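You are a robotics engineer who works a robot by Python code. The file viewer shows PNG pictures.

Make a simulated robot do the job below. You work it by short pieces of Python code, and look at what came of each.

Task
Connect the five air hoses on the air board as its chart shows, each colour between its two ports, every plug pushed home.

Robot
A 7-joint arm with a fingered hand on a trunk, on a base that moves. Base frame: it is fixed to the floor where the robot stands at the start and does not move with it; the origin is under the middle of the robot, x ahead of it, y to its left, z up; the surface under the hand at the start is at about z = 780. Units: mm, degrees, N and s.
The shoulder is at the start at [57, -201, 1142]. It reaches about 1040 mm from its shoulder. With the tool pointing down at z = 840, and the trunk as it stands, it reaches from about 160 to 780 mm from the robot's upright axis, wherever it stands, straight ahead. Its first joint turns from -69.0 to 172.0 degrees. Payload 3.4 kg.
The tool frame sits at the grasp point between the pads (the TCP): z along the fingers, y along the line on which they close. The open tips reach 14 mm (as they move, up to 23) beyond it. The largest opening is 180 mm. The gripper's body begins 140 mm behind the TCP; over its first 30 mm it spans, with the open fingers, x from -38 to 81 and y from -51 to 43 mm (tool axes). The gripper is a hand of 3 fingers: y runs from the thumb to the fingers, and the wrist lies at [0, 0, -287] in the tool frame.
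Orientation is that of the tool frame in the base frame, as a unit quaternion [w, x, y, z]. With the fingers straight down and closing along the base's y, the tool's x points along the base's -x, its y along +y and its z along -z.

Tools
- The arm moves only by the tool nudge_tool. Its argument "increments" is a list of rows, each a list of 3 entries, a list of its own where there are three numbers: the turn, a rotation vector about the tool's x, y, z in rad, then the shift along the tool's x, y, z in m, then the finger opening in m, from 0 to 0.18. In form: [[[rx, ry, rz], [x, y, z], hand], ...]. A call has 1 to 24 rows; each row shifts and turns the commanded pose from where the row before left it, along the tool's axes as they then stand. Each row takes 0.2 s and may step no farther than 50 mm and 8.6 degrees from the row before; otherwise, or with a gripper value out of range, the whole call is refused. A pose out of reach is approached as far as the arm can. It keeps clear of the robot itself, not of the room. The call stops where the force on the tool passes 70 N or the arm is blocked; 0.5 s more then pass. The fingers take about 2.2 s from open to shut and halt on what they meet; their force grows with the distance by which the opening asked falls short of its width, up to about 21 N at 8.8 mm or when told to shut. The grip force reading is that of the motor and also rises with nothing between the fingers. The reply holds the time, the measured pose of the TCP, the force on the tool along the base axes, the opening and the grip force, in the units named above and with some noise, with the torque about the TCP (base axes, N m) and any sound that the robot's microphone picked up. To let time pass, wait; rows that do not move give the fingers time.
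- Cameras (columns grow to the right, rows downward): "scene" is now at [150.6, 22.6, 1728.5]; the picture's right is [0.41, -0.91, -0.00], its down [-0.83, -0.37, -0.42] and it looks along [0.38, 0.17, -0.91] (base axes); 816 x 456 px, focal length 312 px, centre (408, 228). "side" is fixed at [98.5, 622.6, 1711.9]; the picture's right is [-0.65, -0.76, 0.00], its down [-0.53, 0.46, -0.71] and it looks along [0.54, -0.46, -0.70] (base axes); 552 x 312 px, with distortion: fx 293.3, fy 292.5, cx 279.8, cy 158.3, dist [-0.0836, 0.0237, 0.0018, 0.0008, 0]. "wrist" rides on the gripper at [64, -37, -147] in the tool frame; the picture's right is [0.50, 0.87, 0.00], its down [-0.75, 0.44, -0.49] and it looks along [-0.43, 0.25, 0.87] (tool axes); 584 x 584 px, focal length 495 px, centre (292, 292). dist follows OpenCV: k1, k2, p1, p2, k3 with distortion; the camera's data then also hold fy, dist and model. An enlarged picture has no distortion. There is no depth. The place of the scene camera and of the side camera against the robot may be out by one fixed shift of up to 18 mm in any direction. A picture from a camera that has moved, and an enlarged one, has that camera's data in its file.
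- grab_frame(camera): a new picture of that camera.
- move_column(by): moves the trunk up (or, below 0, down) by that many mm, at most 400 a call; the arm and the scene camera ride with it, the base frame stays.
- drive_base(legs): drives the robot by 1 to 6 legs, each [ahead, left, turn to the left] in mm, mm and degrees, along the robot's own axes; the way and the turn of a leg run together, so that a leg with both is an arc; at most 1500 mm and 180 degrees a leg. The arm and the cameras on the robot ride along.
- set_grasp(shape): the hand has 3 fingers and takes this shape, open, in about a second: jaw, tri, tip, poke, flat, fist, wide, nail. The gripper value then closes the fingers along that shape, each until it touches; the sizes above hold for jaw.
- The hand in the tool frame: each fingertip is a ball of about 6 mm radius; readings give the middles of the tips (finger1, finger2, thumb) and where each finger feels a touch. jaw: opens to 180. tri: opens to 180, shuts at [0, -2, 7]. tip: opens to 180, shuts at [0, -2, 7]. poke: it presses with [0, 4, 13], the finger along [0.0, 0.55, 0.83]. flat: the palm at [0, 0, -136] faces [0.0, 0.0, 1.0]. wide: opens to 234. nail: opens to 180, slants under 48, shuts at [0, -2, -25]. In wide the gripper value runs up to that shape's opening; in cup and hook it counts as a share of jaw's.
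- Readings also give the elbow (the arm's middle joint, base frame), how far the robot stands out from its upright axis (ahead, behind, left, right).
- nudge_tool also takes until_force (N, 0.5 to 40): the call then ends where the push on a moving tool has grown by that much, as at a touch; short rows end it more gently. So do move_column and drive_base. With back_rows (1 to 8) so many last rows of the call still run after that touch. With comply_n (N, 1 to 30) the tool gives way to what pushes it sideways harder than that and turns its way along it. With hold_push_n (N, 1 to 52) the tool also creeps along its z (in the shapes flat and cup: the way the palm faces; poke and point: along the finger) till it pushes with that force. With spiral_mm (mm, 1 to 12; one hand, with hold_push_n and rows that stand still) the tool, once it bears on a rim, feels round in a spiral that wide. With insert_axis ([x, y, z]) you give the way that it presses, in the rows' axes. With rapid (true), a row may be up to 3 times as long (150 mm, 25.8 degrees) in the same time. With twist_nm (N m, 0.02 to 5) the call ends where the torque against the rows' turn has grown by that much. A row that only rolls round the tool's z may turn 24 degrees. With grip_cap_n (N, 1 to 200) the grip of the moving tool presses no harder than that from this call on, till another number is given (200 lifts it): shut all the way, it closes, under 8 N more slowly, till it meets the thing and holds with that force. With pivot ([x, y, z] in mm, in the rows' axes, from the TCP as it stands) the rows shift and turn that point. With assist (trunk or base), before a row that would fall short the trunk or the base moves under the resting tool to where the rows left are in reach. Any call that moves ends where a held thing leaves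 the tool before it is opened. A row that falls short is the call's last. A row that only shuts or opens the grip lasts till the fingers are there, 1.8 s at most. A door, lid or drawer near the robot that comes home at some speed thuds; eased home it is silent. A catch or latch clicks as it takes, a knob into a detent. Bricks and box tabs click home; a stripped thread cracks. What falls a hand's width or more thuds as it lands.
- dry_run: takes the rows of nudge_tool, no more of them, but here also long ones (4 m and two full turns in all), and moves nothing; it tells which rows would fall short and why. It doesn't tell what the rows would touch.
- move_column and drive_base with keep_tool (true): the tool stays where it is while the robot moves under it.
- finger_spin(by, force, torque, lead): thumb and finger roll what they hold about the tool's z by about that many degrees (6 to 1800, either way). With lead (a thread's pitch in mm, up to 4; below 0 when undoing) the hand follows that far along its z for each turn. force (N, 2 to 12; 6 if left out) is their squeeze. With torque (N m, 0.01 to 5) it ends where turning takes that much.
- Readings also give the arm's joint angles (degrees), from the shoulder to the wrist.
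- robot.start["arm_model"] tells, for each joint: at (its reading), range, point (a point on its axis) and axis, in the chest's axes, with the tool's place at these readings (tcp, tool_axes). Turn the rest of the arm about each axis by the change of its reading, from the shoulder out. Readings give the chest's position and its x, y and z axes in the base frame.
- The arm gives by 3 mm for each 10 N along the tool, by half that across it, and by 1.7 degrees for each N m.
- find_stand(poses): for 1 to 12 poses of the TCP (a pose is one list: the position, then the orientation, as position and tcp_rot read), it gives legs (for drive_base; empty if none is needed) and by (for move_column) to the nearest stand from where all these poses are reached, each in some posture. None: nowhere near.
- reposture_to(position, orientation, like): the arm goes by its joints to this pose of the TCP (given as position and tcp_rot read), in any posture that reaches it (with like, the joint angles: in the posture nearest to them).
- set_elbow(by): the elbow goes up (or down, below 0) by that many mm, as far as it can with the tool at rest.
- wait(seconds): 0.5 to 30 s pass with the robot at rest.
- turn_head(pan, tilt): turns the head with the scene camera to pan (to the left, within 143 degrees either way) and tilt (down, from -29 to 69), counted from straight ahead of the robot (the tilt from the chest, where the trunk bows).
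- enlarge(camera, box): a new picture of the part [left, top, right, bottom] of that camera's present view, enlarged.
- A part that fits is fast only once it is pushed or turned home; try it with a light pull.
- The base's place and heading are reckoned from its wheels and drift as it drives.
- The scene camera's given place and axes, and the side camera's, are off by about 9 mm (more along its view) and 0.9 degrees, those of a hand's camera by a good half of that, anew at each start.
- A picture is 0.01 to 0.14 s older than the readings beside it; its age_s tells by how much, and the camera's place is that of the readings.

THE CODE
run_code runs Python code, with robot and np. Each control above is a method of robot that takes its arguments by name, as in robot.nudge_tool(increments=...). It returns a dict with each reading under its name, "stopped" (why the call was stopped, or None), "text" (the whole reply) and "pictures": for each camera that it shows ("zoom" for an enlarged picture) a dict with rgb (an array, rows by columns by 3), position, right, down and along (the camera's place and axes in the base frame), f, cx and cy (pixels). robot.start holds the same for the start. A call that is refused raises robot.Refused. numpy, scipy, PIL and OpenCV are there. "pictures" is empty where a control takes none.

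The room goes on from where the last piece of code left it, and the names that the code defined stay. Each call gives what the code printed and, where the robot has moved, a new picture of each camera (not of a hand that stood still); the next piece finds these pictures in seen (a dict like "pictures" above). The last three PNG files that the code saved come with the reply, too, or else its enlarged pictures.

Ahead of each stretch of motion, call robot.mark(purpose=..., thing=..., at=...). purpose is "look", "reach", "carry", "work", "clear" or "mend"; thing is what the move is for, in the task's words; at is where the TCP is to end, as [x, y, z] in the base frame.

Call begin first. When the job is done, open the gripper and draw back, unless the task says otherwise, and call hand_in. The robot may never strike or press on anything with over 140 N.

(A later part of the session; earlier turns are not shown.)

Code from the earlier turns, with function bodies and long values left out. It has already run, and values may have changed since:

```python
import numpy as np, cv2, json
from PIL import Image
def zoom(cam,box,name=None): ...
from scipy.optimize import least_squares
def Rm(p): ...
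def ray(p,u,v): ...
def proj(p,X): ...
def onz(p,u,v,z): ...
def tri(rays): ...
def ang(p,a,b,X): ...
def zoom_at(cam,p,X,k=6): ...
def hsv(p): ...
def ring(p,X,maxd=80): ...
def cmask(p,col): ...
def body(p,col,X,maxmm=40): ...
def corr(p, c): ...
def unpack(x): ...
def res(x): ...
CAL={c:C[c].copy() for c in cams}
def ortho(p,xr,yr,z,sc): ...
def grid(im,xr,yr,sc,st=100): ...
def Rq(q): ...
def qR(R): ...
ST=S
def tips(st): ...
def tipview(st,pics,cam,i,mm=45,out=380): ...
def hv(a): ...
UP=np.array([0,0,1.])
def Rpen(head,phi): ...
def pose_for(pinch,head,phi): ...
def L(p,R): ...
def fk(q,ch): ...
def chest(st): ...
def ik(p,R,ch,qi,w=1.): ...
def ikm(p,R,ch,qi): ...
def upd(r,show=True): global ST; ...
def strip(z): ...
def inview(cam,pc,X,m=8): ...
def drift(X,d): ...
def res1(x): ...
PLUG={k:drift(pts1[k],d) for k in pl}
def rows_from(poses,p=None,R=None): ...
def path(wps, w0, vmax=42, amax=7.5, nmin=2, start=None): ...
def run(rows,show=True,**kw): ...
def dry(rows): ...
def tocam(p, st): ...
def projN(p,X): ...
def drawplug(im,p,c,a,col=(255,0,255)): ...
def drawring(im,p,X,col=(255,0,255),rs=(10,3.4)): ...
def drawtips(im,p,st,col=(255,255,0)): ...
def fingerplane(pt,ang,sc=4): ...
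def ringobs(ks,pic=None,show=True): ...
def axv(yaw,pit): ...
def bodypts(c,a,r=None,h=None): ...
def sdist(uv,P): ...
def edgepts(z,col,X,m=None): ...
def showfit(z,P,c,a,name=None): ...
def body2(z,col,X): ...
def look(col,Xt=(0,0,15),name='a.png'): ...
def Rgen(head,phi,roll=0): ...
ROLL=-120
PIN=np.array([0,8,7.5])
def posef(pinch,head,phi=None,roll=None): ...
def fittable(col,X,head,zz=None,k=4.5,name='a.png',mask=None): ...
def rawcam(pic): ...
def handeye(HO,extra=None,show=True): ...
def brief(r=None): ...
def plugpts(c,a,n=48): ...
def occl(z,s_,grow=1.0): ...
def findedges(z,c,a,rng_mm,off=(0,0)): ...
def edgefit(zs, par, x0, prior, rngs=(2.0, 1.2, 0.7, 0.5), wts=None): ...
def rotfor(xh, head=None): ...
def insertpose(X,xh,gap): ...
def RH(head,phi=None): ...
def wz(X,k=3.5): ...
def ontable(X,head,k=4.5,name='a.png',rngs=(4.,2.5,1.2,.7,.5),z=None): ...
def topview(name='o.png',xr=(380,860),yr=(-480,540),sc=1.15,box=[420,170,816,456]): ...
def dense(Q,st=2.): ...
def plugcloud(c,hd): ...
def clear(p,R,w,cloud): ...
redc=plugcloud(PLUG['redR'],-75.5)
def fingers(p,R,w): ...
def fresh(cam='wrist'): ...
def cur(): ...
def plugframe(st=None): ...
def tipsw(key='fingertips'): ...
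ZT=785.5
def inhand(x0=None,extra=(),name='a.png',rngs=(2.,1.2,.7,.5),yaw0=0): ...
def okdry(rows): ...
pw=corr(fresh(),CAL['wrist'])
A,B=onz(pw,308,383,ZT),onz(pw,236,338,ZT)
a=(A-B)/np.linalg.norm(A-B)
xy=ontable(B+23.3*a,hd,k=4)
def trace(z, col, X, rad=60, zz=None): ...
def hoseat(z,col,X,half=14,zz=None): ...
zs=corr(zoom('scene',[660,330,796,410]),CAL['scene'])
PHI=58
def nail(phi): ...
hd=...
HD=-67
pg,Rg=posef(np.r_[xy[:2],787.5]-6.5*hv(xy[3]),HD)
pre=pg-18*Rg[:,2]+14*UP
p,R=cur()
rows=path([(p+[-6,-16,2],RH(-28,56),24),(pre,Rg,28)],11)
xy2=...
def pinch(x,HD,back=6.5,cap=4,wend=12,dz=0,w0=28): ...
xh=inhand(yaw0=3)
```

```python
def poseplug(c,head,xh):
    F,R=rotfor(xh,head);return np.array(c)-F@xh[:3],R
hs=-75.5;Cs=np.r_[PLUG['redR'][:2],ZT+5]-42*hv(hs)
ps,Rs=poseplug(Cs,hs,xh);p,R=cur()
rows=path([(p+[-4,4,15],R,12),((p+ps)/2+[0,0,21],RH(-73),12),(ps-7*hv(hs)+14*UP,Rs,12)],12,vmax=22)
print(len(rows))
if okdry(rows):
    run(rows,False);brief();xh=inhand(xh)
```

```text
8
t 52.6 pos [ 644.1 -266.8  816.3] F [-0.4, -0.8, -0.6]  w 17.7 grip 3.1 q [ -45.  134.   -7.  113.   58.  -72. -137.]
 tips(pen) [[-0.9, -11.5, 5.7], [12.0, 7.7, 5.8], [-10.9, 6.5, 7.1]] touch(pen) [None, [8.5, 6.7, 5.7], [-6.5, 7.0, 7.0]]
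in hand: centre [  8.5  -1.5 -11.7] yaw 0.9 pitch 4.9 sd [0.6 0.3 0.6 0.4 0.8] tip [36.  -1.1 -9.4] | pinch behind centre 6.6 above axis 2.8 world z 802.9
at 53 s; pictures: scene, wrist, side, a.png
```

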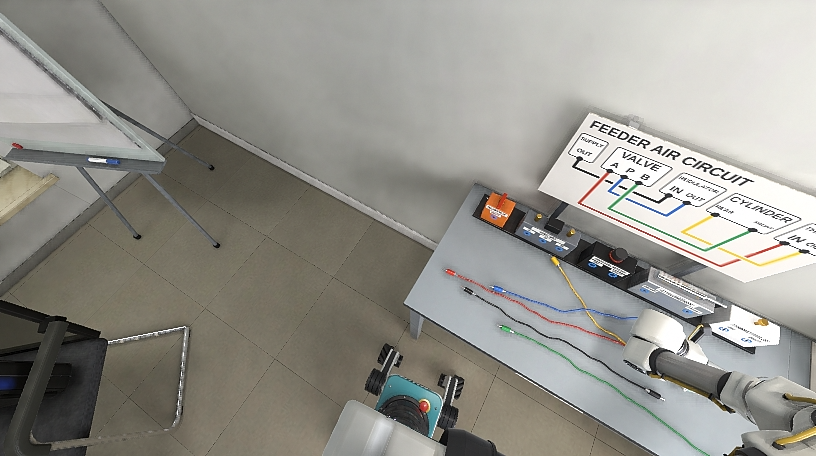

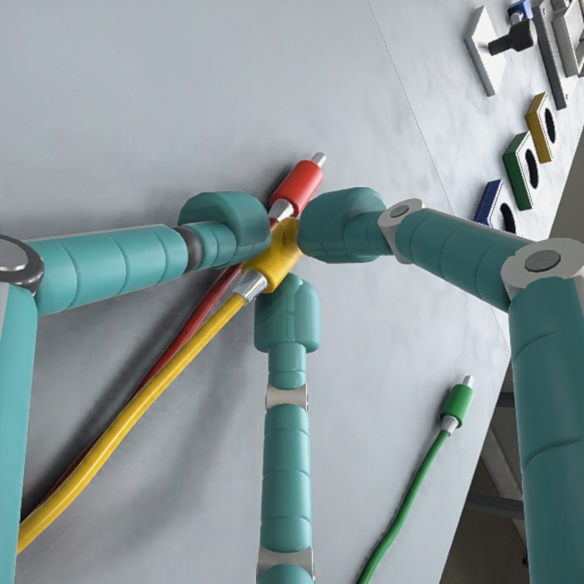

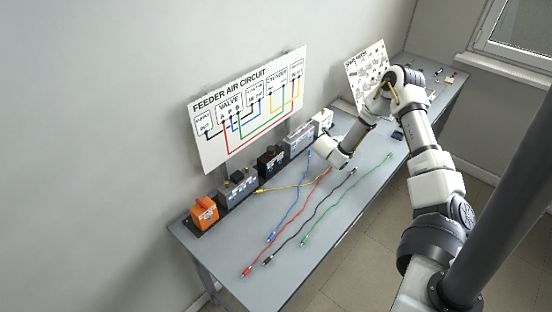

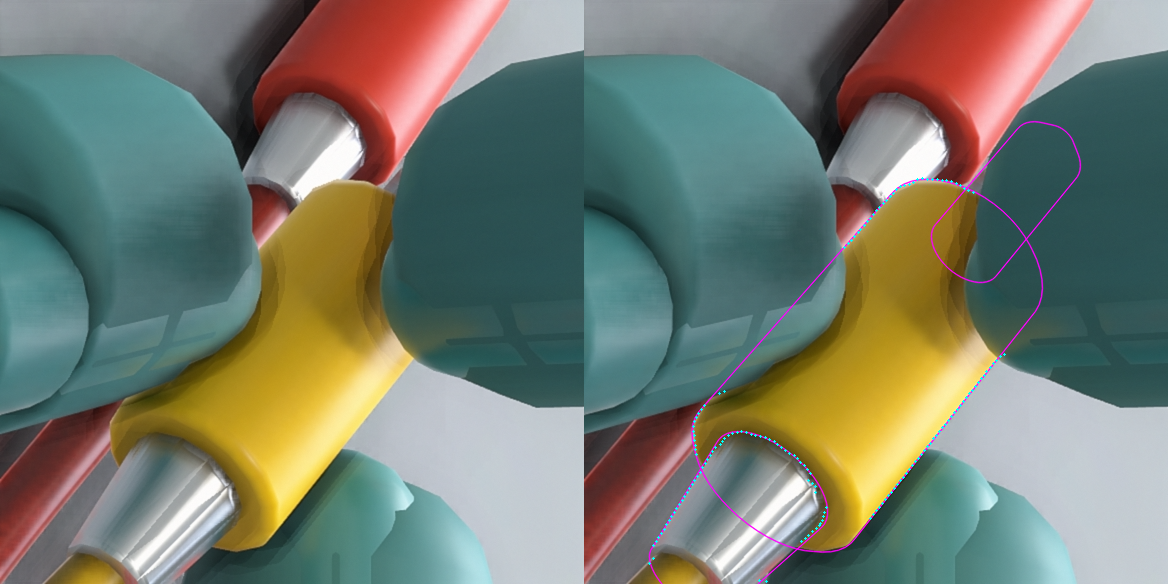

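```python
xr_=ontable(PLUG['redR'],-75.5,name='b.png',rngs=(2.5,1.2,.7,.5))
pw=corr(zoom('wrist',[100,150,340,450]),CAL['wrist'])
im=np.ascontiguousarray(pw['rgb']).copy()
for zz,col in((ZT-4.5,(0,255,0)),(ZT,(0,255,255))):
    for s in range(-24,-100,-6):
        u=proj(pw,np.r_[xr_[:2],zz]+s*hv(xr_[3]));cv2.circle(im,(int(u[0]),int(u[1])),2,col,-1)
Image.fromarray(im).save('a.png')
topview()
```

```text
on bench [ 656.7 -322.3  785.1  -75.5] sd [0.1 0.5 0.3 0.3]
at 53 s; pictures: b.png, a.png, o.png
```

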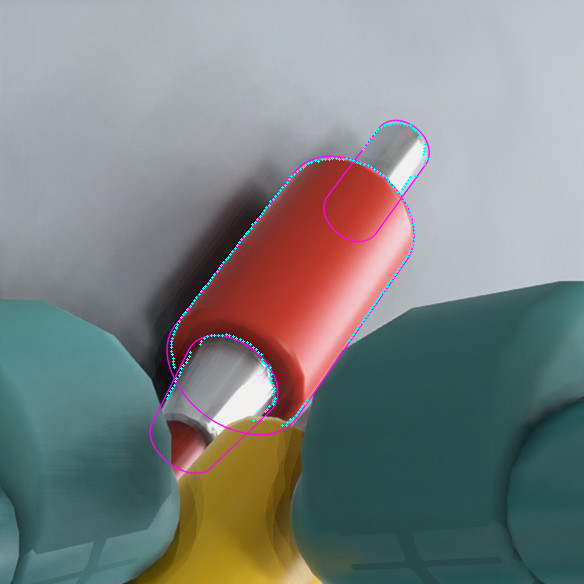

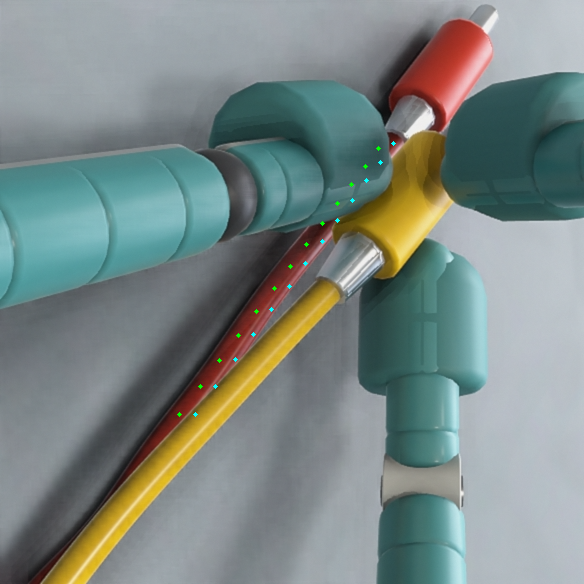

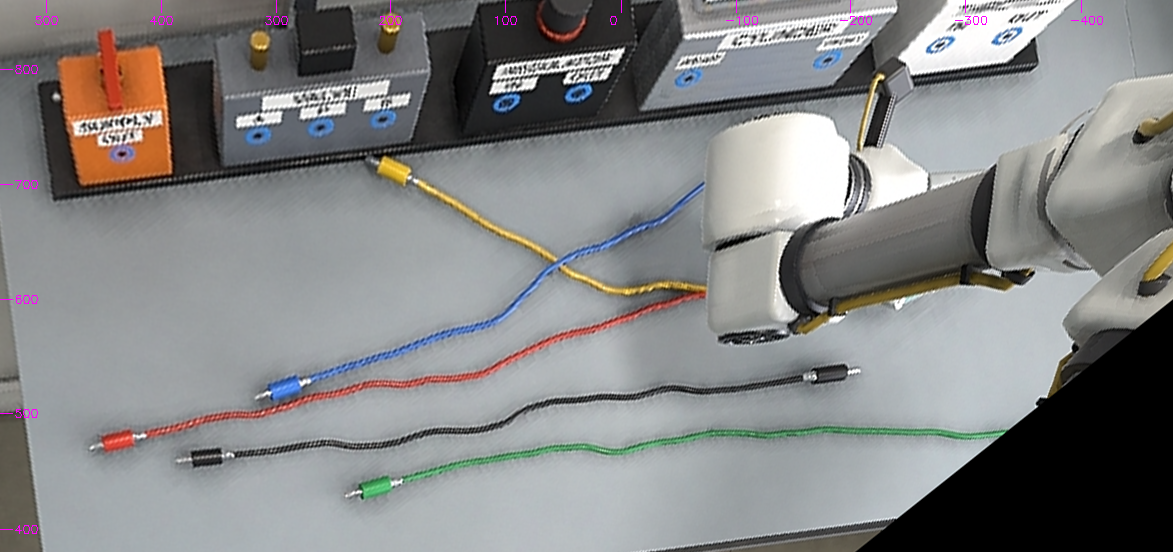

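```python
ZT=785.2
def reseat(Cxy,hs,xh,cap=10,wend=8):
    x=xh.copy();x[4]=0;ps,Rs=poseplug(np.r_[Cxy[:2],ZT+5.2],hs,x);p,R=cur()
    F=Rs@Rgen(0,PHI,ROLL).T;low=ps.copy();low[2]=ZT-7+nail(PHI)+.1-(Rpen(0,PHI)@PIN)[2]
    w=LASTW
    rows=rows_from([(p*.45+ps*.55+[0,0,1],Rs,w),(ps+1.5*UP,Rs,w),(ps-.5*UP,Rs,w),(ps-2*UP,Rs,20),((ps-2*UP+low)/2,Rs,20),(low,Rs,20),(low,Rs,20)])
    run(rows,False);brief();print('low',low,cur()[0],'tips z',tipsw()[:,2])
    return low,Rs
LASTW=12
robot.mark(purpose='work',thing='yellow hose plug',at=[644,-275,796])
low,Rs=reseat(xr_[:2]-42*hv(xr_[3])[:2],xr_[3],xh)
x0=xh.copy();x0[2]+=5;x0[4]=0
def inhand_free(x0,name='a.png',rngs=(3.,2.,1.2,.7,.5)):
    z=corr(zoom('wrist',[218,180,338,300]),CAL['wrist']);p,F=plugframe()
    par=lambda x:(p+F@x[:3],F@axv(x[3],x[4]))
    x,sd_,ims=edgefit([z],par,np.array(x0,float),lambda x:np.r_[x[1]/3,x[3]/15,x[4]/10],rngs)
    print('plug',x,'sd',sd_,'world',par(x)[0]);Image.fromarray(np.hstack([np.ascontiguousarray(z['rgb']),ims[0]])).save(name);return x
xf=inhand_free(x0)
```

```text
t 54.5 pos [ 644.9 -269.2  798.3] F [0.7, 0.1, -0.3]  w 19.6 grip 0.0 q [ -47.  134.   -8.  112.   54.  -71. -136.]
 tips(pen) [[-0.2, -11.5, 5.4], [12.8, 6.1, 6.9], [-13.2, 7.7, 7.6]] touch(pen) []
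low [ 645.6 -273.   796.6] [ 643.6 -272.3  798.1] tips z [804.9 789.3 787.4]
plug [  9.3  -1.4 -12.8   2.4  -2.4] sd [0.6 0.3 0.6 0.4 0.6] world [ 644.3 -281.7  785.2]
at 55 s; pictures: scene, wrist, side, a.png
```

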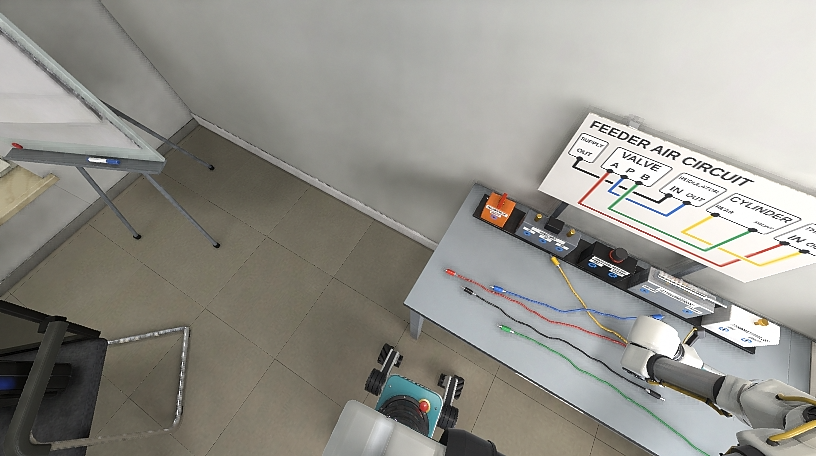

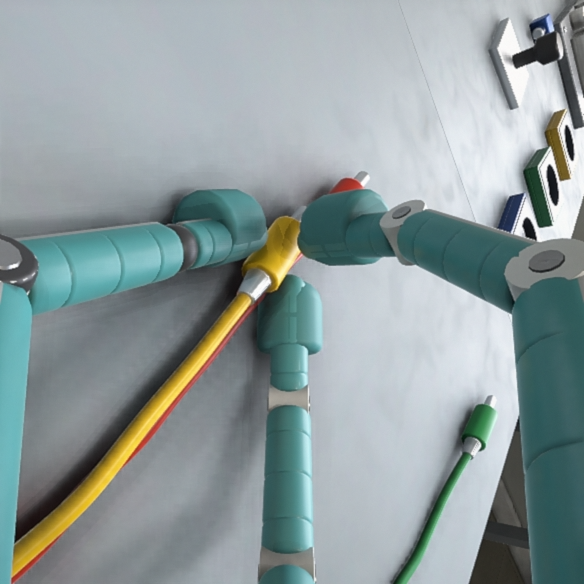

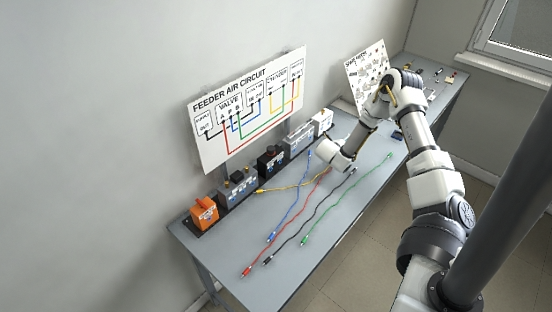

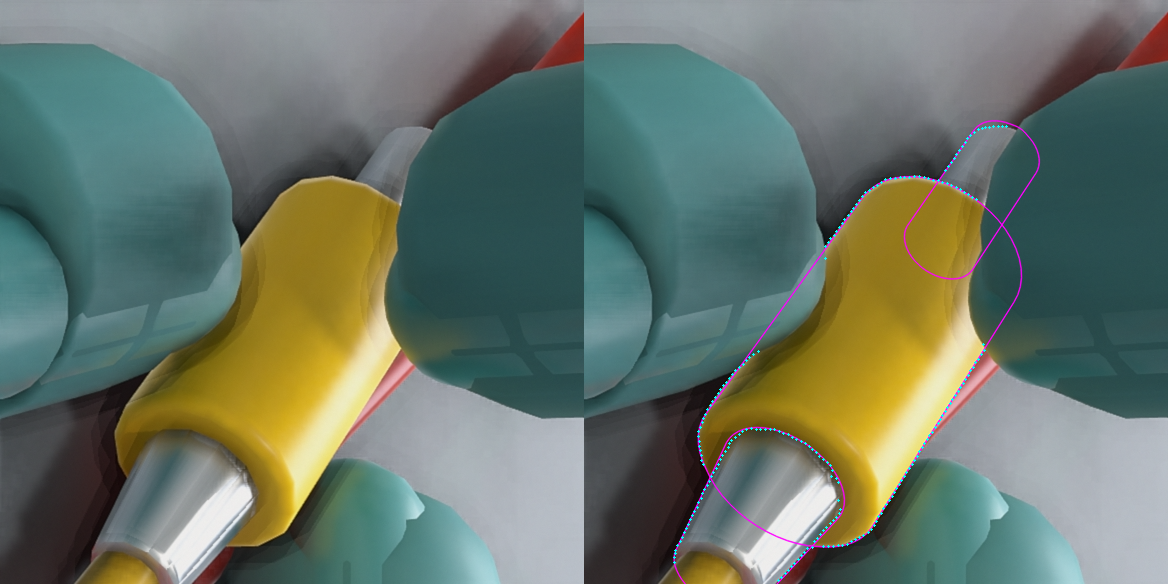

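```python
p,R=cur();h=hv(-77);q=p+3*h-1.2*UP
run(rows_from([(p+3*h,R,23),(q,R,19),(q-.6*UP,R,12),(q-.6*UP,R,12),(q-.6*UP,R,12)]),False,grip_cap_n=4);brief();print(tipsw()[:,2])
xh=inhand(yaw0=2)
```

```text
t 56.4 pos [ 644.  -272.   796.3] F [-0.1, 0.4, 0.4] [-0.15, 0.52, 0.86] w 14.9 grip 3.7 q [ -47.  133.   -7.  112.   53.  -71. -136.]
 tips(pen) [[-0.4, -10.3, 5.7], [12.8, 6.1, 6.9], [-10.5, 5.7, 7.3]] touch(pen) [[0.5, -5.9, 9.2], [7.7, 4.9, 6.1], [-6.5, 6.2, 7.2]]
[802.1 787.7 787.7]
in hand: centre [ 8.  -2.  -8.5] yaw 2.5 pitch -0.9 sd [0.7 0.3 0.7 0.4 0.8] tip [35.6 -0.8 -8.9] | pinch behind centre 5.1 above axis -0.3 world z 787.9
at 57 s; pictures: scene, wrist, side, a.png
```

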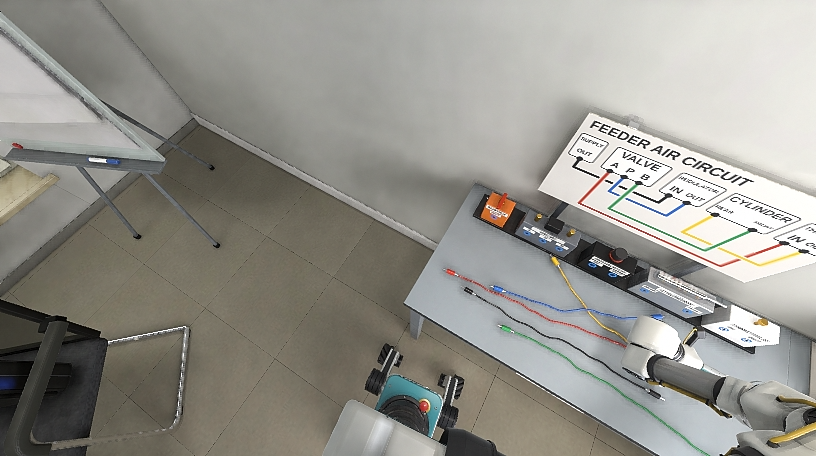

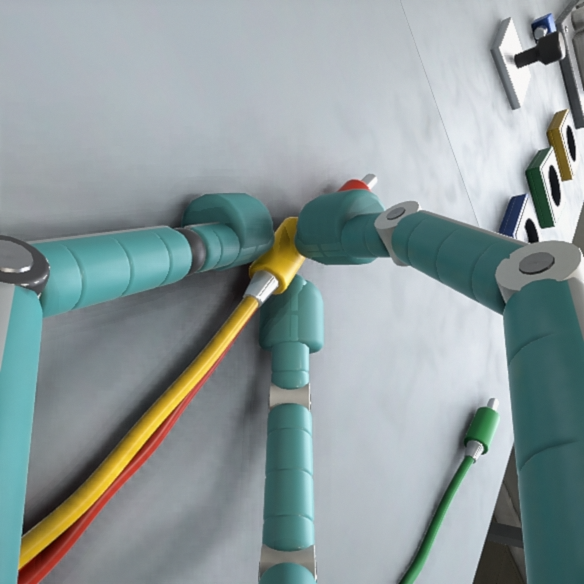

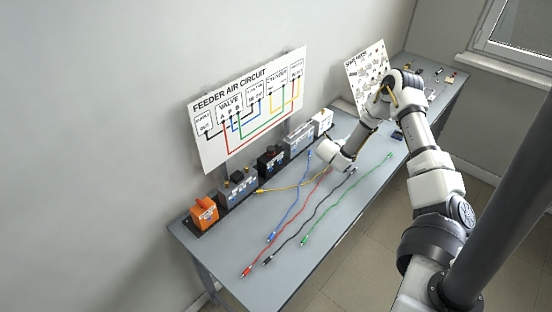

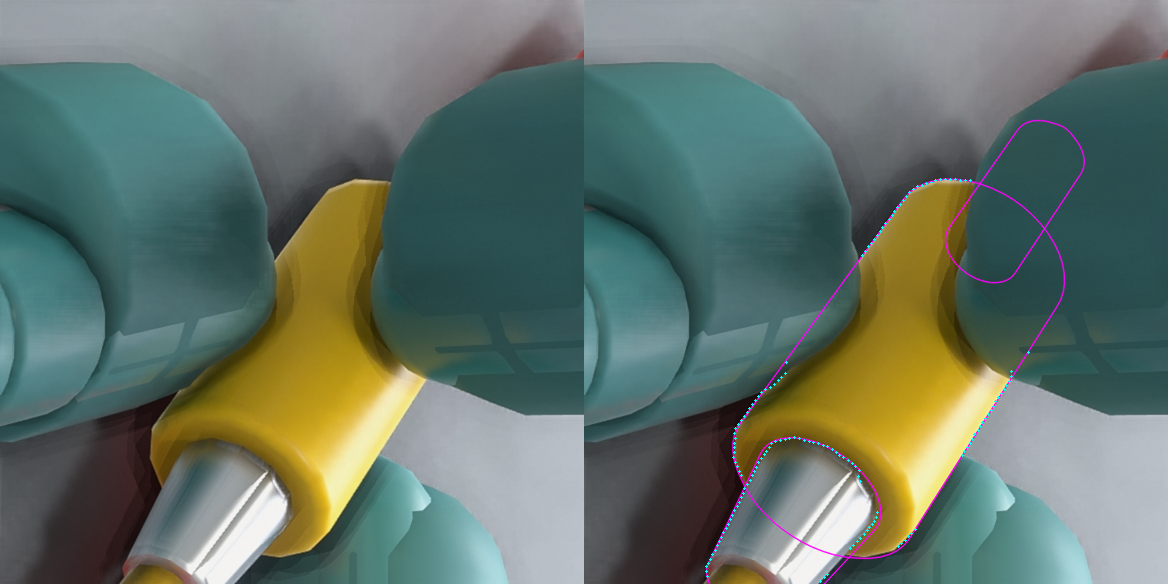

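```python
p,R=cur()
rows=path([(p+[0,0,10],RH(-75),12),(p+[-2,2,13],RH(-50),12)],12,amax=6)
if okdry(rows):
    run(rows,False);brief();xh=inhand(xh)
    Image.fromarray(zoom('wrist',[130,120,430,420])['rgb']).save('b.png')
```

```text
t 58.4 pos [ 645.2 -271.5  810.8] F [0.3, -1.2, -0.4]  w 14.0 grip 3.4 q [ -32.  127.  -30.  121.   14.  -64. -134.]
 tips(pen) [[1.0, -9.8, 5.8], [12.3, 4.9, 7.1], [-10.5, 5.7, 7.3]] touch(pen) [[0.9, -4.9, 8.8], [8.1, 4.4, 6.5], [-5.3, 5.2, 6.3]]
in hand: centre [ 7.6 -2.4 -8.4] yaw -1.3 pitch -2.3 sd [0.8 0.4 0.8 0.5 1. ] tip [35.2 -3.  -9.5] | pinch behind centre 4.3 above axis -0.1 world z 800.4
at 58 s; pictures: scene, wrist, side, a.png, b.png
```

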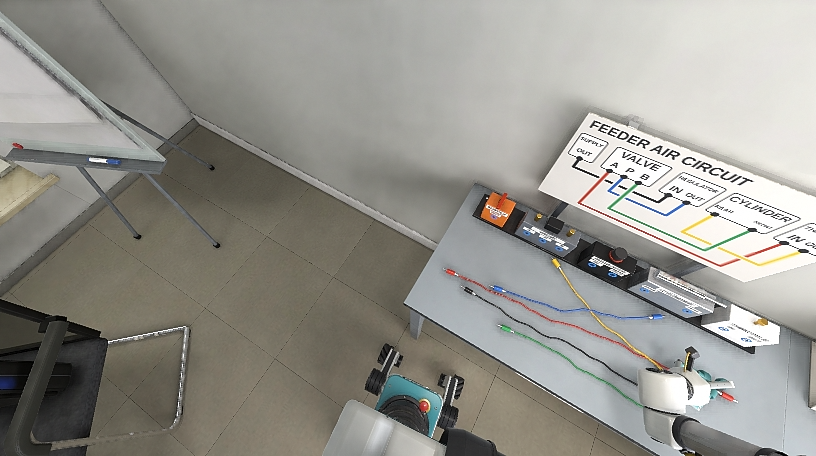

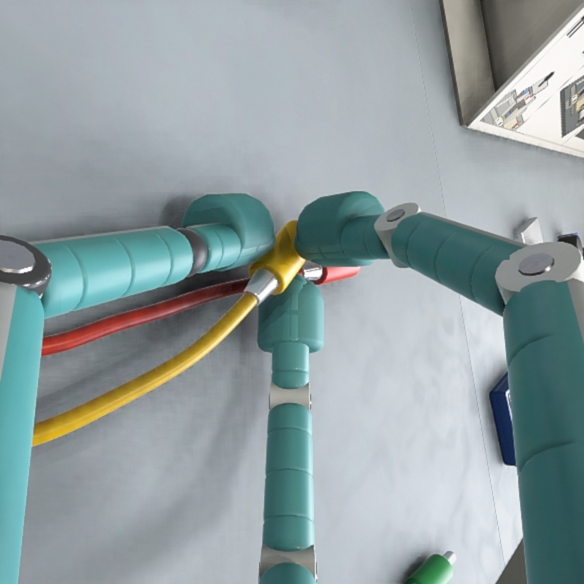

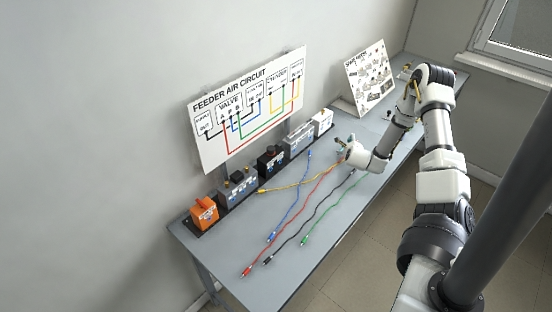

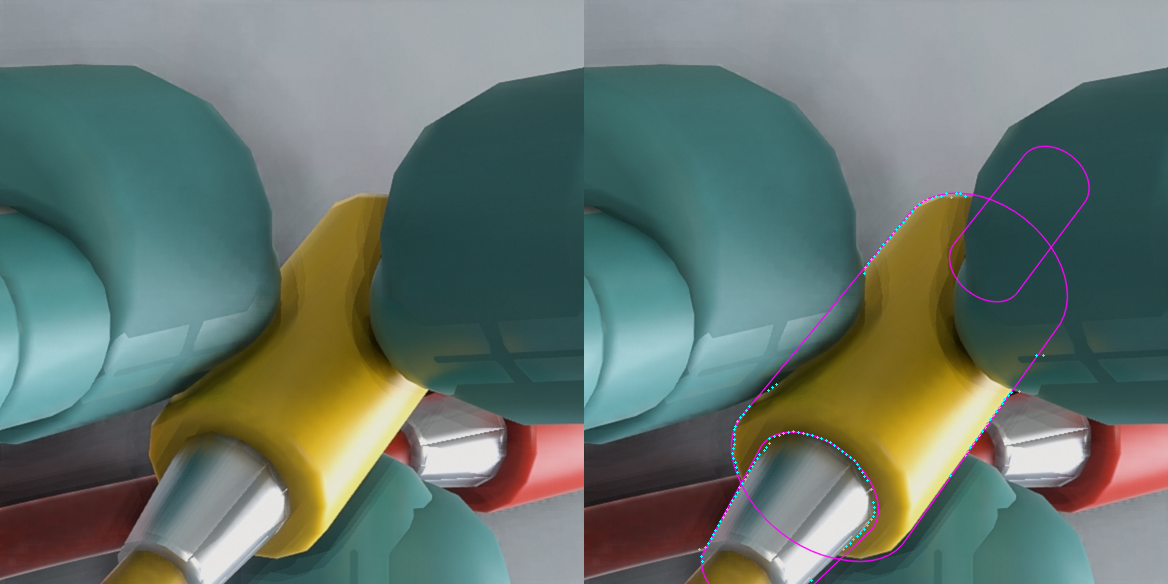

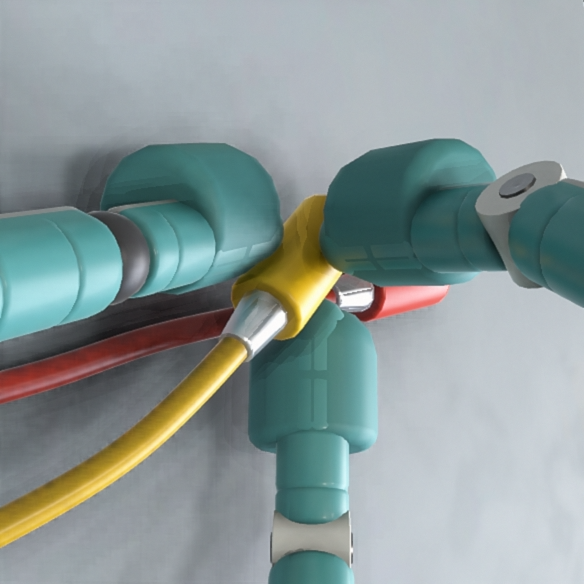

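```python
zb=corr(zoom('wrist',[130,120,430,420]),CAL['wrist']);p,F=plugframe()
for uv,zz in(((0,386),781),((100,356),781),((170,333),782),((222,323),783),((336,297),785.2)):
    X=onz(zb,*uv,zz);print(X,F.T@(X-p))
print(p,tipsw(),[F.T@(t-p) for t in tipsw()],p+F@xh[:3])
```

```text
[ 629.3 -229.5  781. ] [-41.4  15.8 -27.5]
[ 633.3 -248.2  781. ] [-24.4   6.9 -27.6]
[ 636.9 -262.8  782. ] [-10.9   0.2 -26.7]
[ 638.5 -274.6  783. ] [ -0.9  -6.1 -25.7]
[ 643.6 -305.5  785.2] [ 26.  -22.1 -23.6]
[ 643.6 -271.3  808.7] [[ 649.4 -279.6  814. ]
 [ 636.5 -281.8  800.8]
 [ 653.7 -267.   800.1]] [array([10.1, -1. ,  5.3]), array([  3.4, -12.3,  -7.9]), array([ 3.2, 10.5, -8.7])] [ 646.8 -278.6  800.4]
at 58 s; pictures: 302_zoom.png
```

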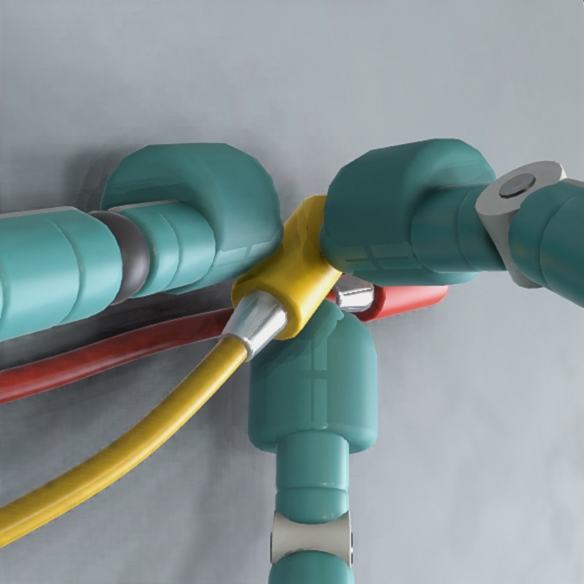

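```python
p,R=cur();q=p+F@np.array([-1.5,-3.8,0])
run(rows_from([(q-5*UP,R,12),(q-9*UP,R,12),(q-12*UP,R,12),(q-14.5*UP,R,12),(q-16*UP,R,12),(q-16*UP,R,12),(q-16*UP,R,12)]),False);brief();print(q-16*UP,cur()[0],tipsw()[:,2])
x0=xh.copy();x0[2]+=2;x0[4]=-6
xh=inhand(x0,rngs=(3,2,1.2,.7,.5))
```

```text
t 60.4 pos [ 639.7 -273.4  794.9] F [0.9, 0.0, 4.2] [0.88, -0.23, 4.82] w 12.9 grip 2.1 q [ -35.  125.  -28.  120.   13.  -65. -133.]
 tips(pen) [[-0.7, -10.6, 7.5], [13.0, 4.3, 7.0], [-9.5, 5.7, 7.3]] touch(pen) [[0.8, -6.1, 8.9], [8.1, 2.6, 5.5], [-6.6, 5.5, 8.9]]
[ 639.8 -272.6  792.7] [ 640.9 -273.7  793.5] [798.7 786.2 784.9]
in hand: centre [ 9.1 -2.6 -7.6] yaw 2.1 pitch -7.2 sd [0.7 0.4 0.7 0.4 0.8] tip [ 36.5  -1.6 -11. ] | pinch behind centre 5.6 above axis -1.2 world z 786.0
at 61 s; pictures: scene, wrist, side, a.png
```

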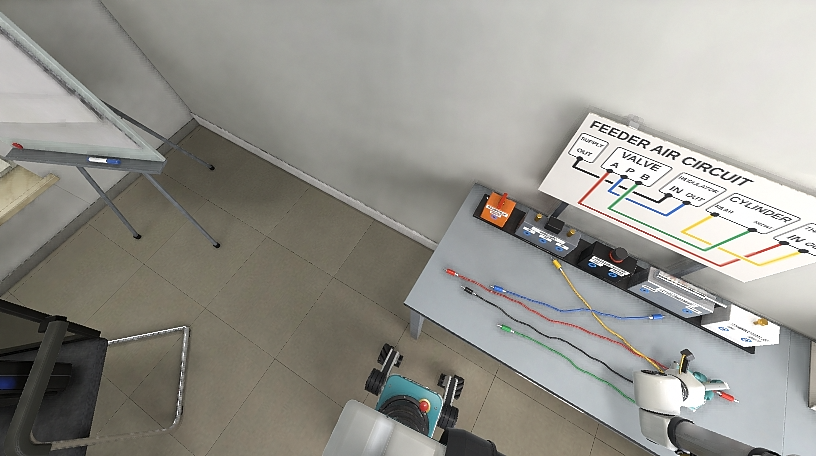

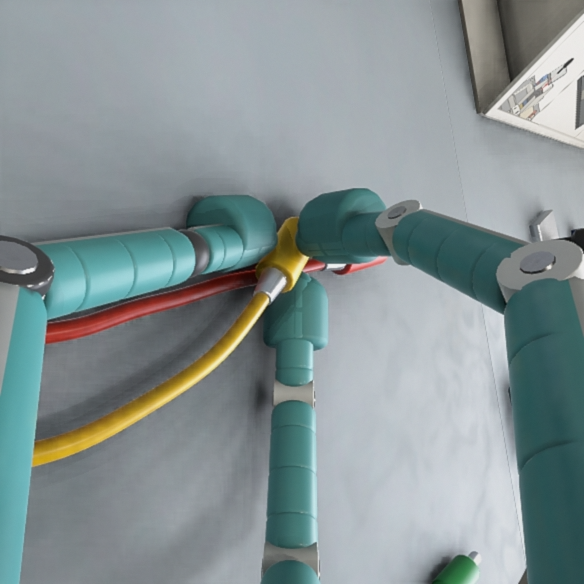

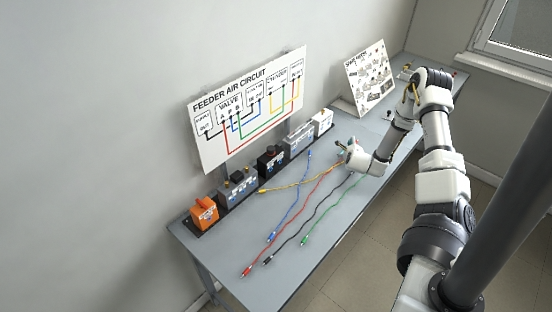

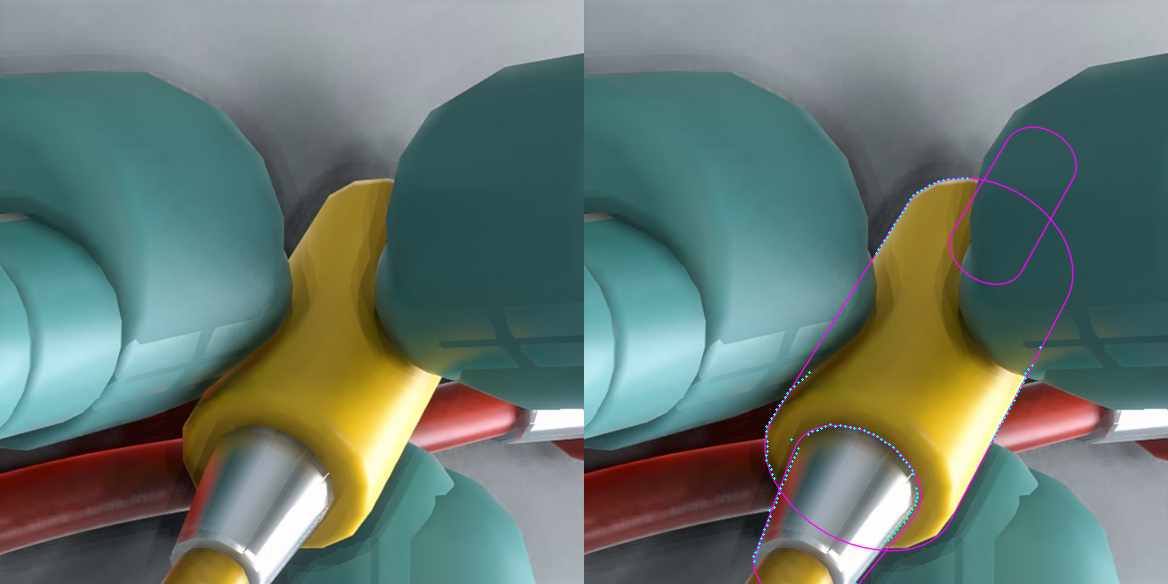

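```python
p,R=cur()
run(rows_from([(p+2.2*UP,R,21),(p+2.2*UP,R,21),(p+2.2*UP,R,21)]),False);brief();print(cur()[0],tipsw()[:,2])
x0=xh.copy();x0[4]=-10
xf=inhand_free(x0)
```

```text
t 62.3 pos [ 640.  -273.   797.2] F [-1.0, 0.1, 5.8] [-0.23, -0.87, 4.39] w 22.5 grip 0.0 q [ -35.  125.  -29.  120.   13.  -65. -134.]
 tips(pen) [[-0.0, -17.4, 6.5], [14.4, 7.0, 6.5], [-14.0, 8.2, 7.5]] touch(pen) [None, [21.8, 16.1, 7.2], [-12.5, 12.3, 13.7]]
[ 639.8 -273.5  797.7] [809.5 788.7 787.2]
plug [  3.8   0.3  -3.6  -1.6 -15.5] sd [1.7 0.9 1.6 0.5 0.8] world [ 642.3 -275.8  794.5]
at 63 s; pictures: scene, wrist, side, a.png
```

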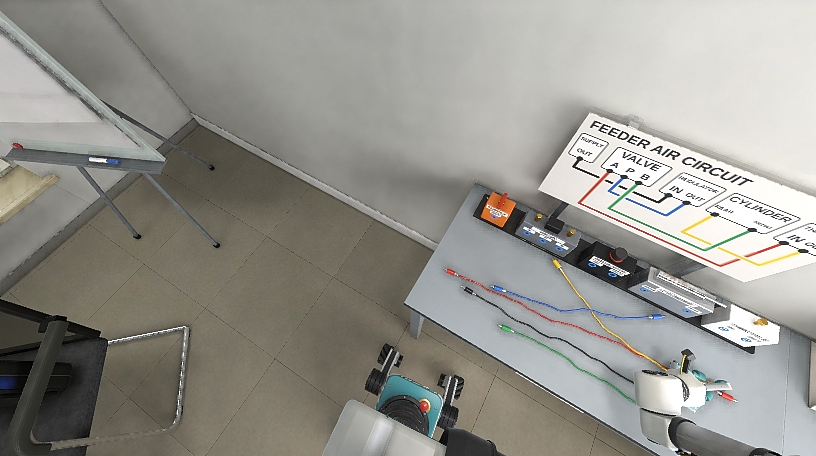

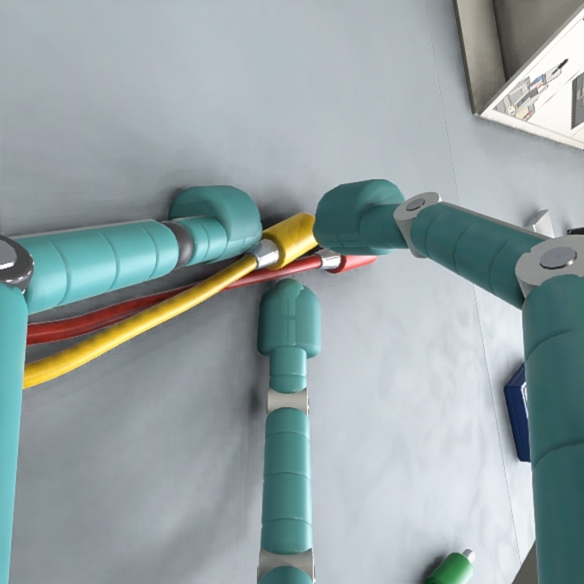

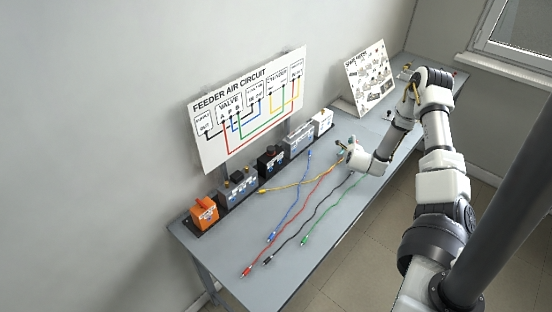

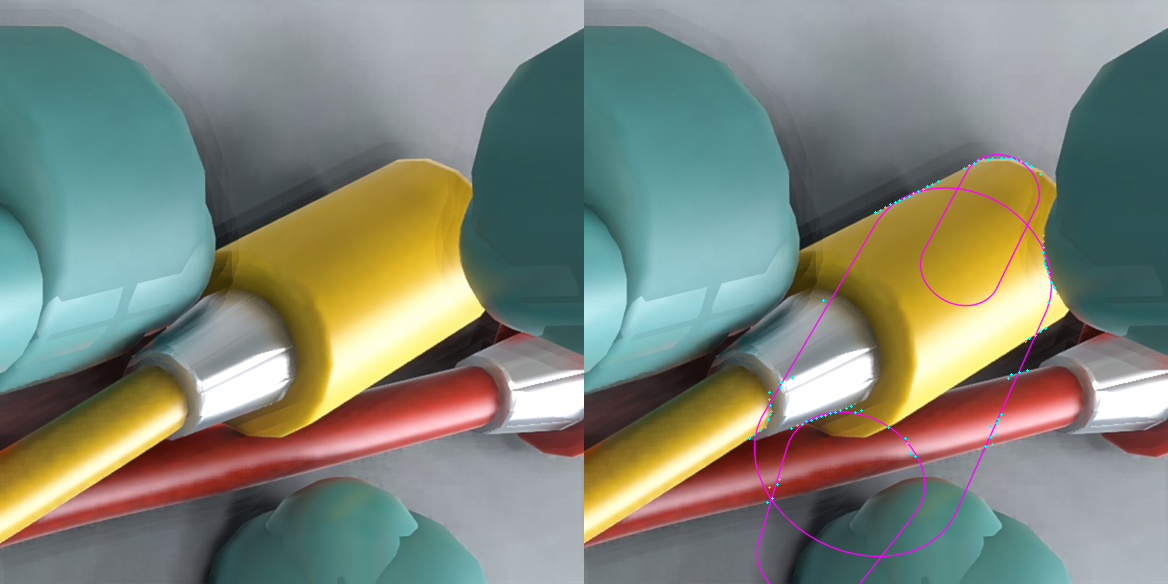

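```python
zb=corr(zoom('wrist',[218,180,338,300]),CAL['wrist']);ZT=786.5
B=onz(zb,175,397,ZT);A=onz(zb,440,225,ZT);hd=np.degrees(np.arctan2(*(A-B)[1::-1]));print(A,B,hd)
xy=ontable(B+23.3*hv(hd),hd,z=zb)
zb=corr(zoom('wrist',[270,200,390,320]),CAL['wrist']);Image.fromarray(zb['rgb']).save('b.png')
print('red crimp end',onz(corr(zoom('wrist',[218,180,338,300]),CAL['wrist']),500,392,ZT));p,F=plugframe();print(F.T@(xy[:3]-p),tipsw())
```

```text
[ 655.7 -299.5  786.5] [ 641.2 -268.9  786.5] -64.51985613476084
on bench [ 650.1 -288.4  786.5  -67.3] sd [0.1 0.4 0.4 0.3]
red crimp end [ 642.6 -305.   786.5]
[ 18.3  -1.9 -11.7] [[ 649.  -284.3  809.5]
 [ 629.8 -283.8  788.7]
 [ 651.8 -265.7  787.2]]
at 63 s; pictures: a.png, b.png
```

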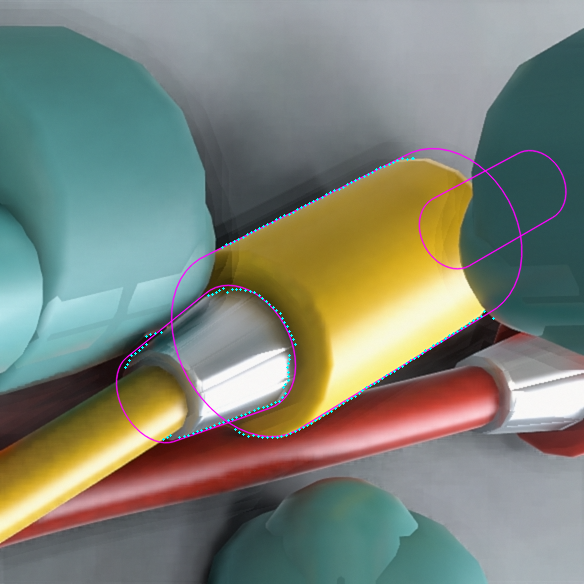

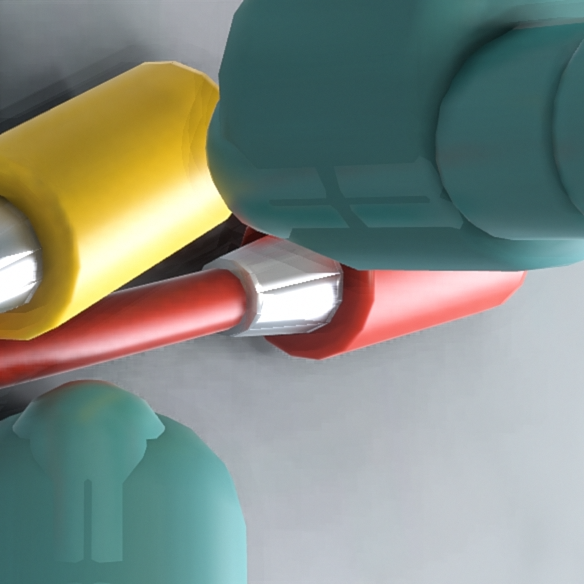

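```python
zb=corr(zoom('wrist',[218,180,338,300]),CAL['wrist'])
def lowest(x): return min(X[:,2].min() for X in plugpts(x[:3],axv(x[3],x[4])).values())
for pit in(0,-10,-18):
    x0=np.r_[xy[:2]+1*hv(xy[3])[:2],787-pit*.2,-68,pit]
    x,sd_,ims=edgefit([zb],lambda x:(x[:3],axv(x[3],x[4])),x0,lambda x:np.r_[(lowest(x)-779.7)/.8],(3,2,1.2,.7,.5));print(x,sd_,lowest(x))
    Image.fromarray(ims[0]).save(f'f{-pit}.png')
```

```text
[ 649.4 -286.7  786.8  -68.3   -4.7] [0.2 0.7 0.6 0.3 0.7] 778.8281727476501
[ 649.5 -286.3  788.2  -69.3  -11. ] [0.2 0.8 0.6 0.3 0.7] 778.8795035667182
[ 649.6 -286.4  788.1  -69.2  -11.1] [0.2 0.8 0.6 0.3 0.7] 778.8088249685135
at 63 s; pictures: f0.png, f10.png, f18.png
```

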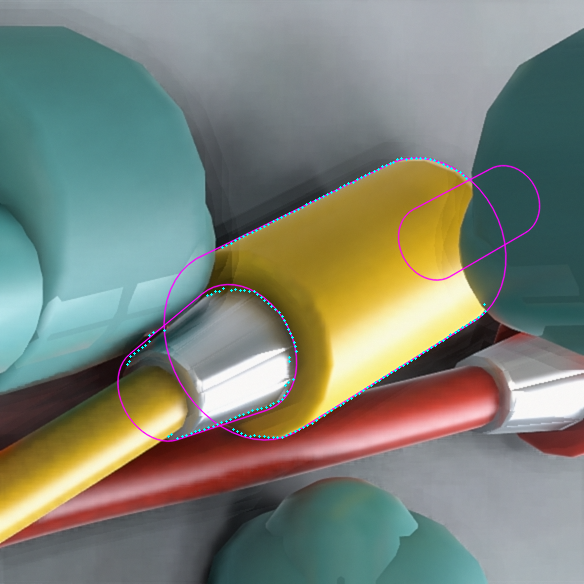

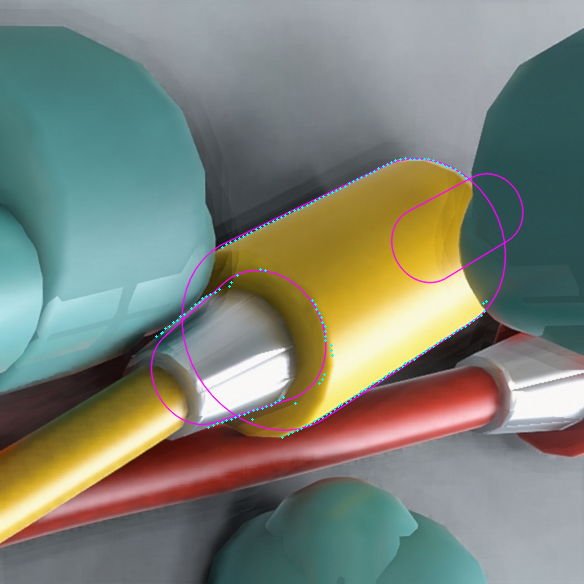

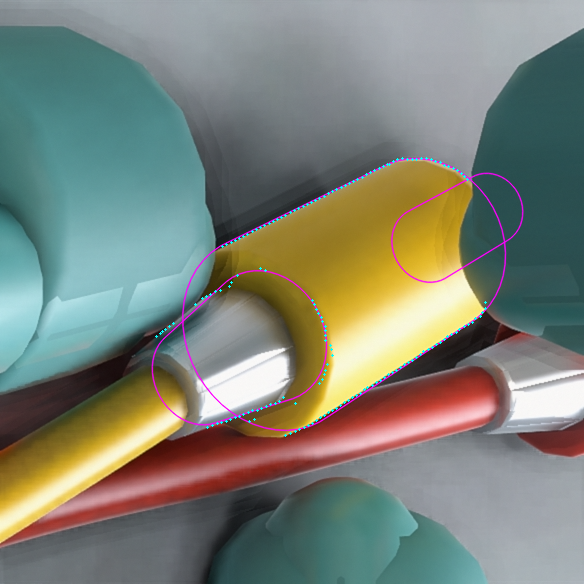

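```python
xy=np.array([649.4,-286.7,786.8,-68.3]);ZT=786.3;HD=-66
zt=ZT-7+nail(PHI);pg,Rg=posef(np.r_[xy[:2],zt-.3]-6.5*hv(xy[3]),HD);p,R=cur()
rows=rows_from([(p+2*UP+[2,0,0],RH(-55),28),((p+pg)/2+3*UP+[1,0,0],RH(-61),28),(pg+2.2*UP,Rg,27),(pg+1.0*UP,Rg,23),(pg,Rg,19),(pg-.6*UP,Rg,12),(pg-.6*UP,Rg,12),(pg-.6*UP,Rg,12)])
run(rows,False,grip_cap_n=4.5);brief();print(pg,cur()[0],tipsw()[:,2])
xh=inhand(yaw0=-2)
```

```text
t 65.1 pos [ 646.1 -278.9  795.1] F [0.0, 1.0, 2.3] [0.48, 0.45, 3.34] w 17.8 grip 4.4 q [ -42.  129.  -15.  116.   37.  -68. -136.]
 tips(pen) [[-0.7, -10.9, 5.8], [11.4, 5.4, 6.7], [-10.1, 6.2, 6.3]] touch(pen) [[0.1, -5.4, 8.0], [9.1, 6.0, 6.3], [-7.4, 6.7, 8.2]]
[ 646.1 -278.7  797.3] [ 645.9 -278.   794.3] [800.4 786.1 785.7]
in hand: centre [  9.5  -0.9 -10.5] yaw -4.1 pitch -0.6 sd [1.3 0.6 1.2 2.2 4.6] tip [ 37.   -2.8 -10.8] | pinch behind centre 7.0 above axis 2.0 world z 783.8
at 65 s; pictures: scene, wrist, side, a.png
```

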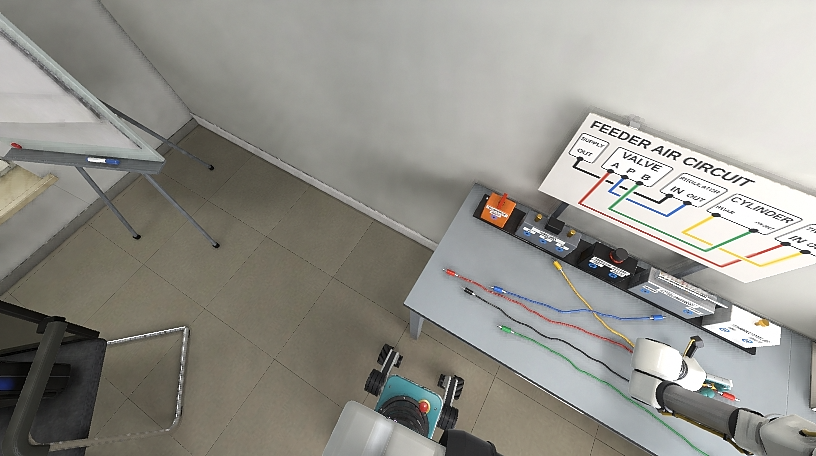

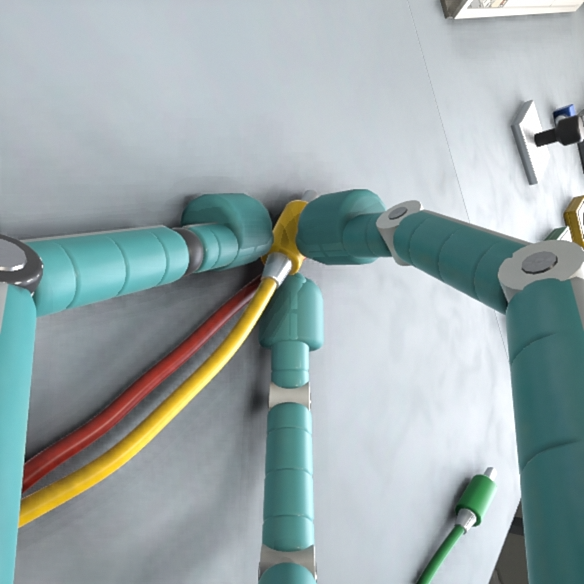

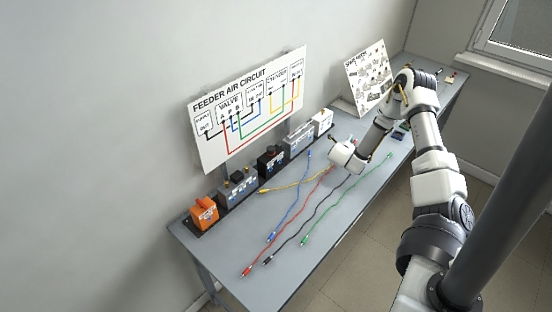

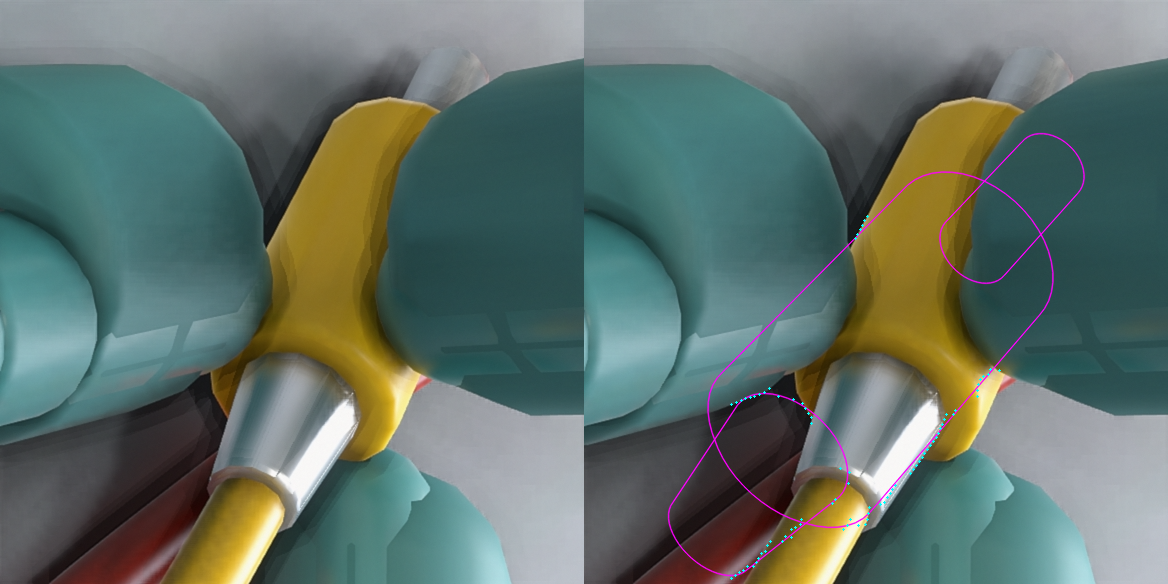

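```python
def init_from(crimp,nose,s_nose=27.):
    z=corr(zoom('wrist',[218,180,338,300]),CAL['wrist']);p,F=plugframe();R=cur()[1]
    Tp=np.array([F.T@R@np.array(t) for t in ST['fingertips']]);pin=Tp[np.argsort(Tp[:,2])[:2]].mean(0)
    def f(x):
        a=axv(x[3],x[4]);v=pin-x[:3];v=v-(v@a)*a;c=p+F@x[:3];A=F@a
        return np.r_[(proj(z,c-23.3*A)-crimp)/5,(proj(z,c+s_nose*A)-nose)/5,v[1]/.7,(v[2]-1)/3,x[4]/10]
    return least_squares(f,np.r_[pin+[7,0,0],0,0]).x
x0=init_from((255,497),(452,62));print(x0)
xh=inhand(x0)
```

```text
[15.5  0.5 -8.1  6.4 -8.5]
in hand: centre [16.  -0.2 -8.6] yaw 6.2 pitch -7.5 sd [0.7 0.3 0.7 0.4 0.5] tip [ 43.2   2.8 -12.2] | pinch behind centre 13.4 above axis -1.5 world z 785.6
at 65 s; pictures: a.png
```

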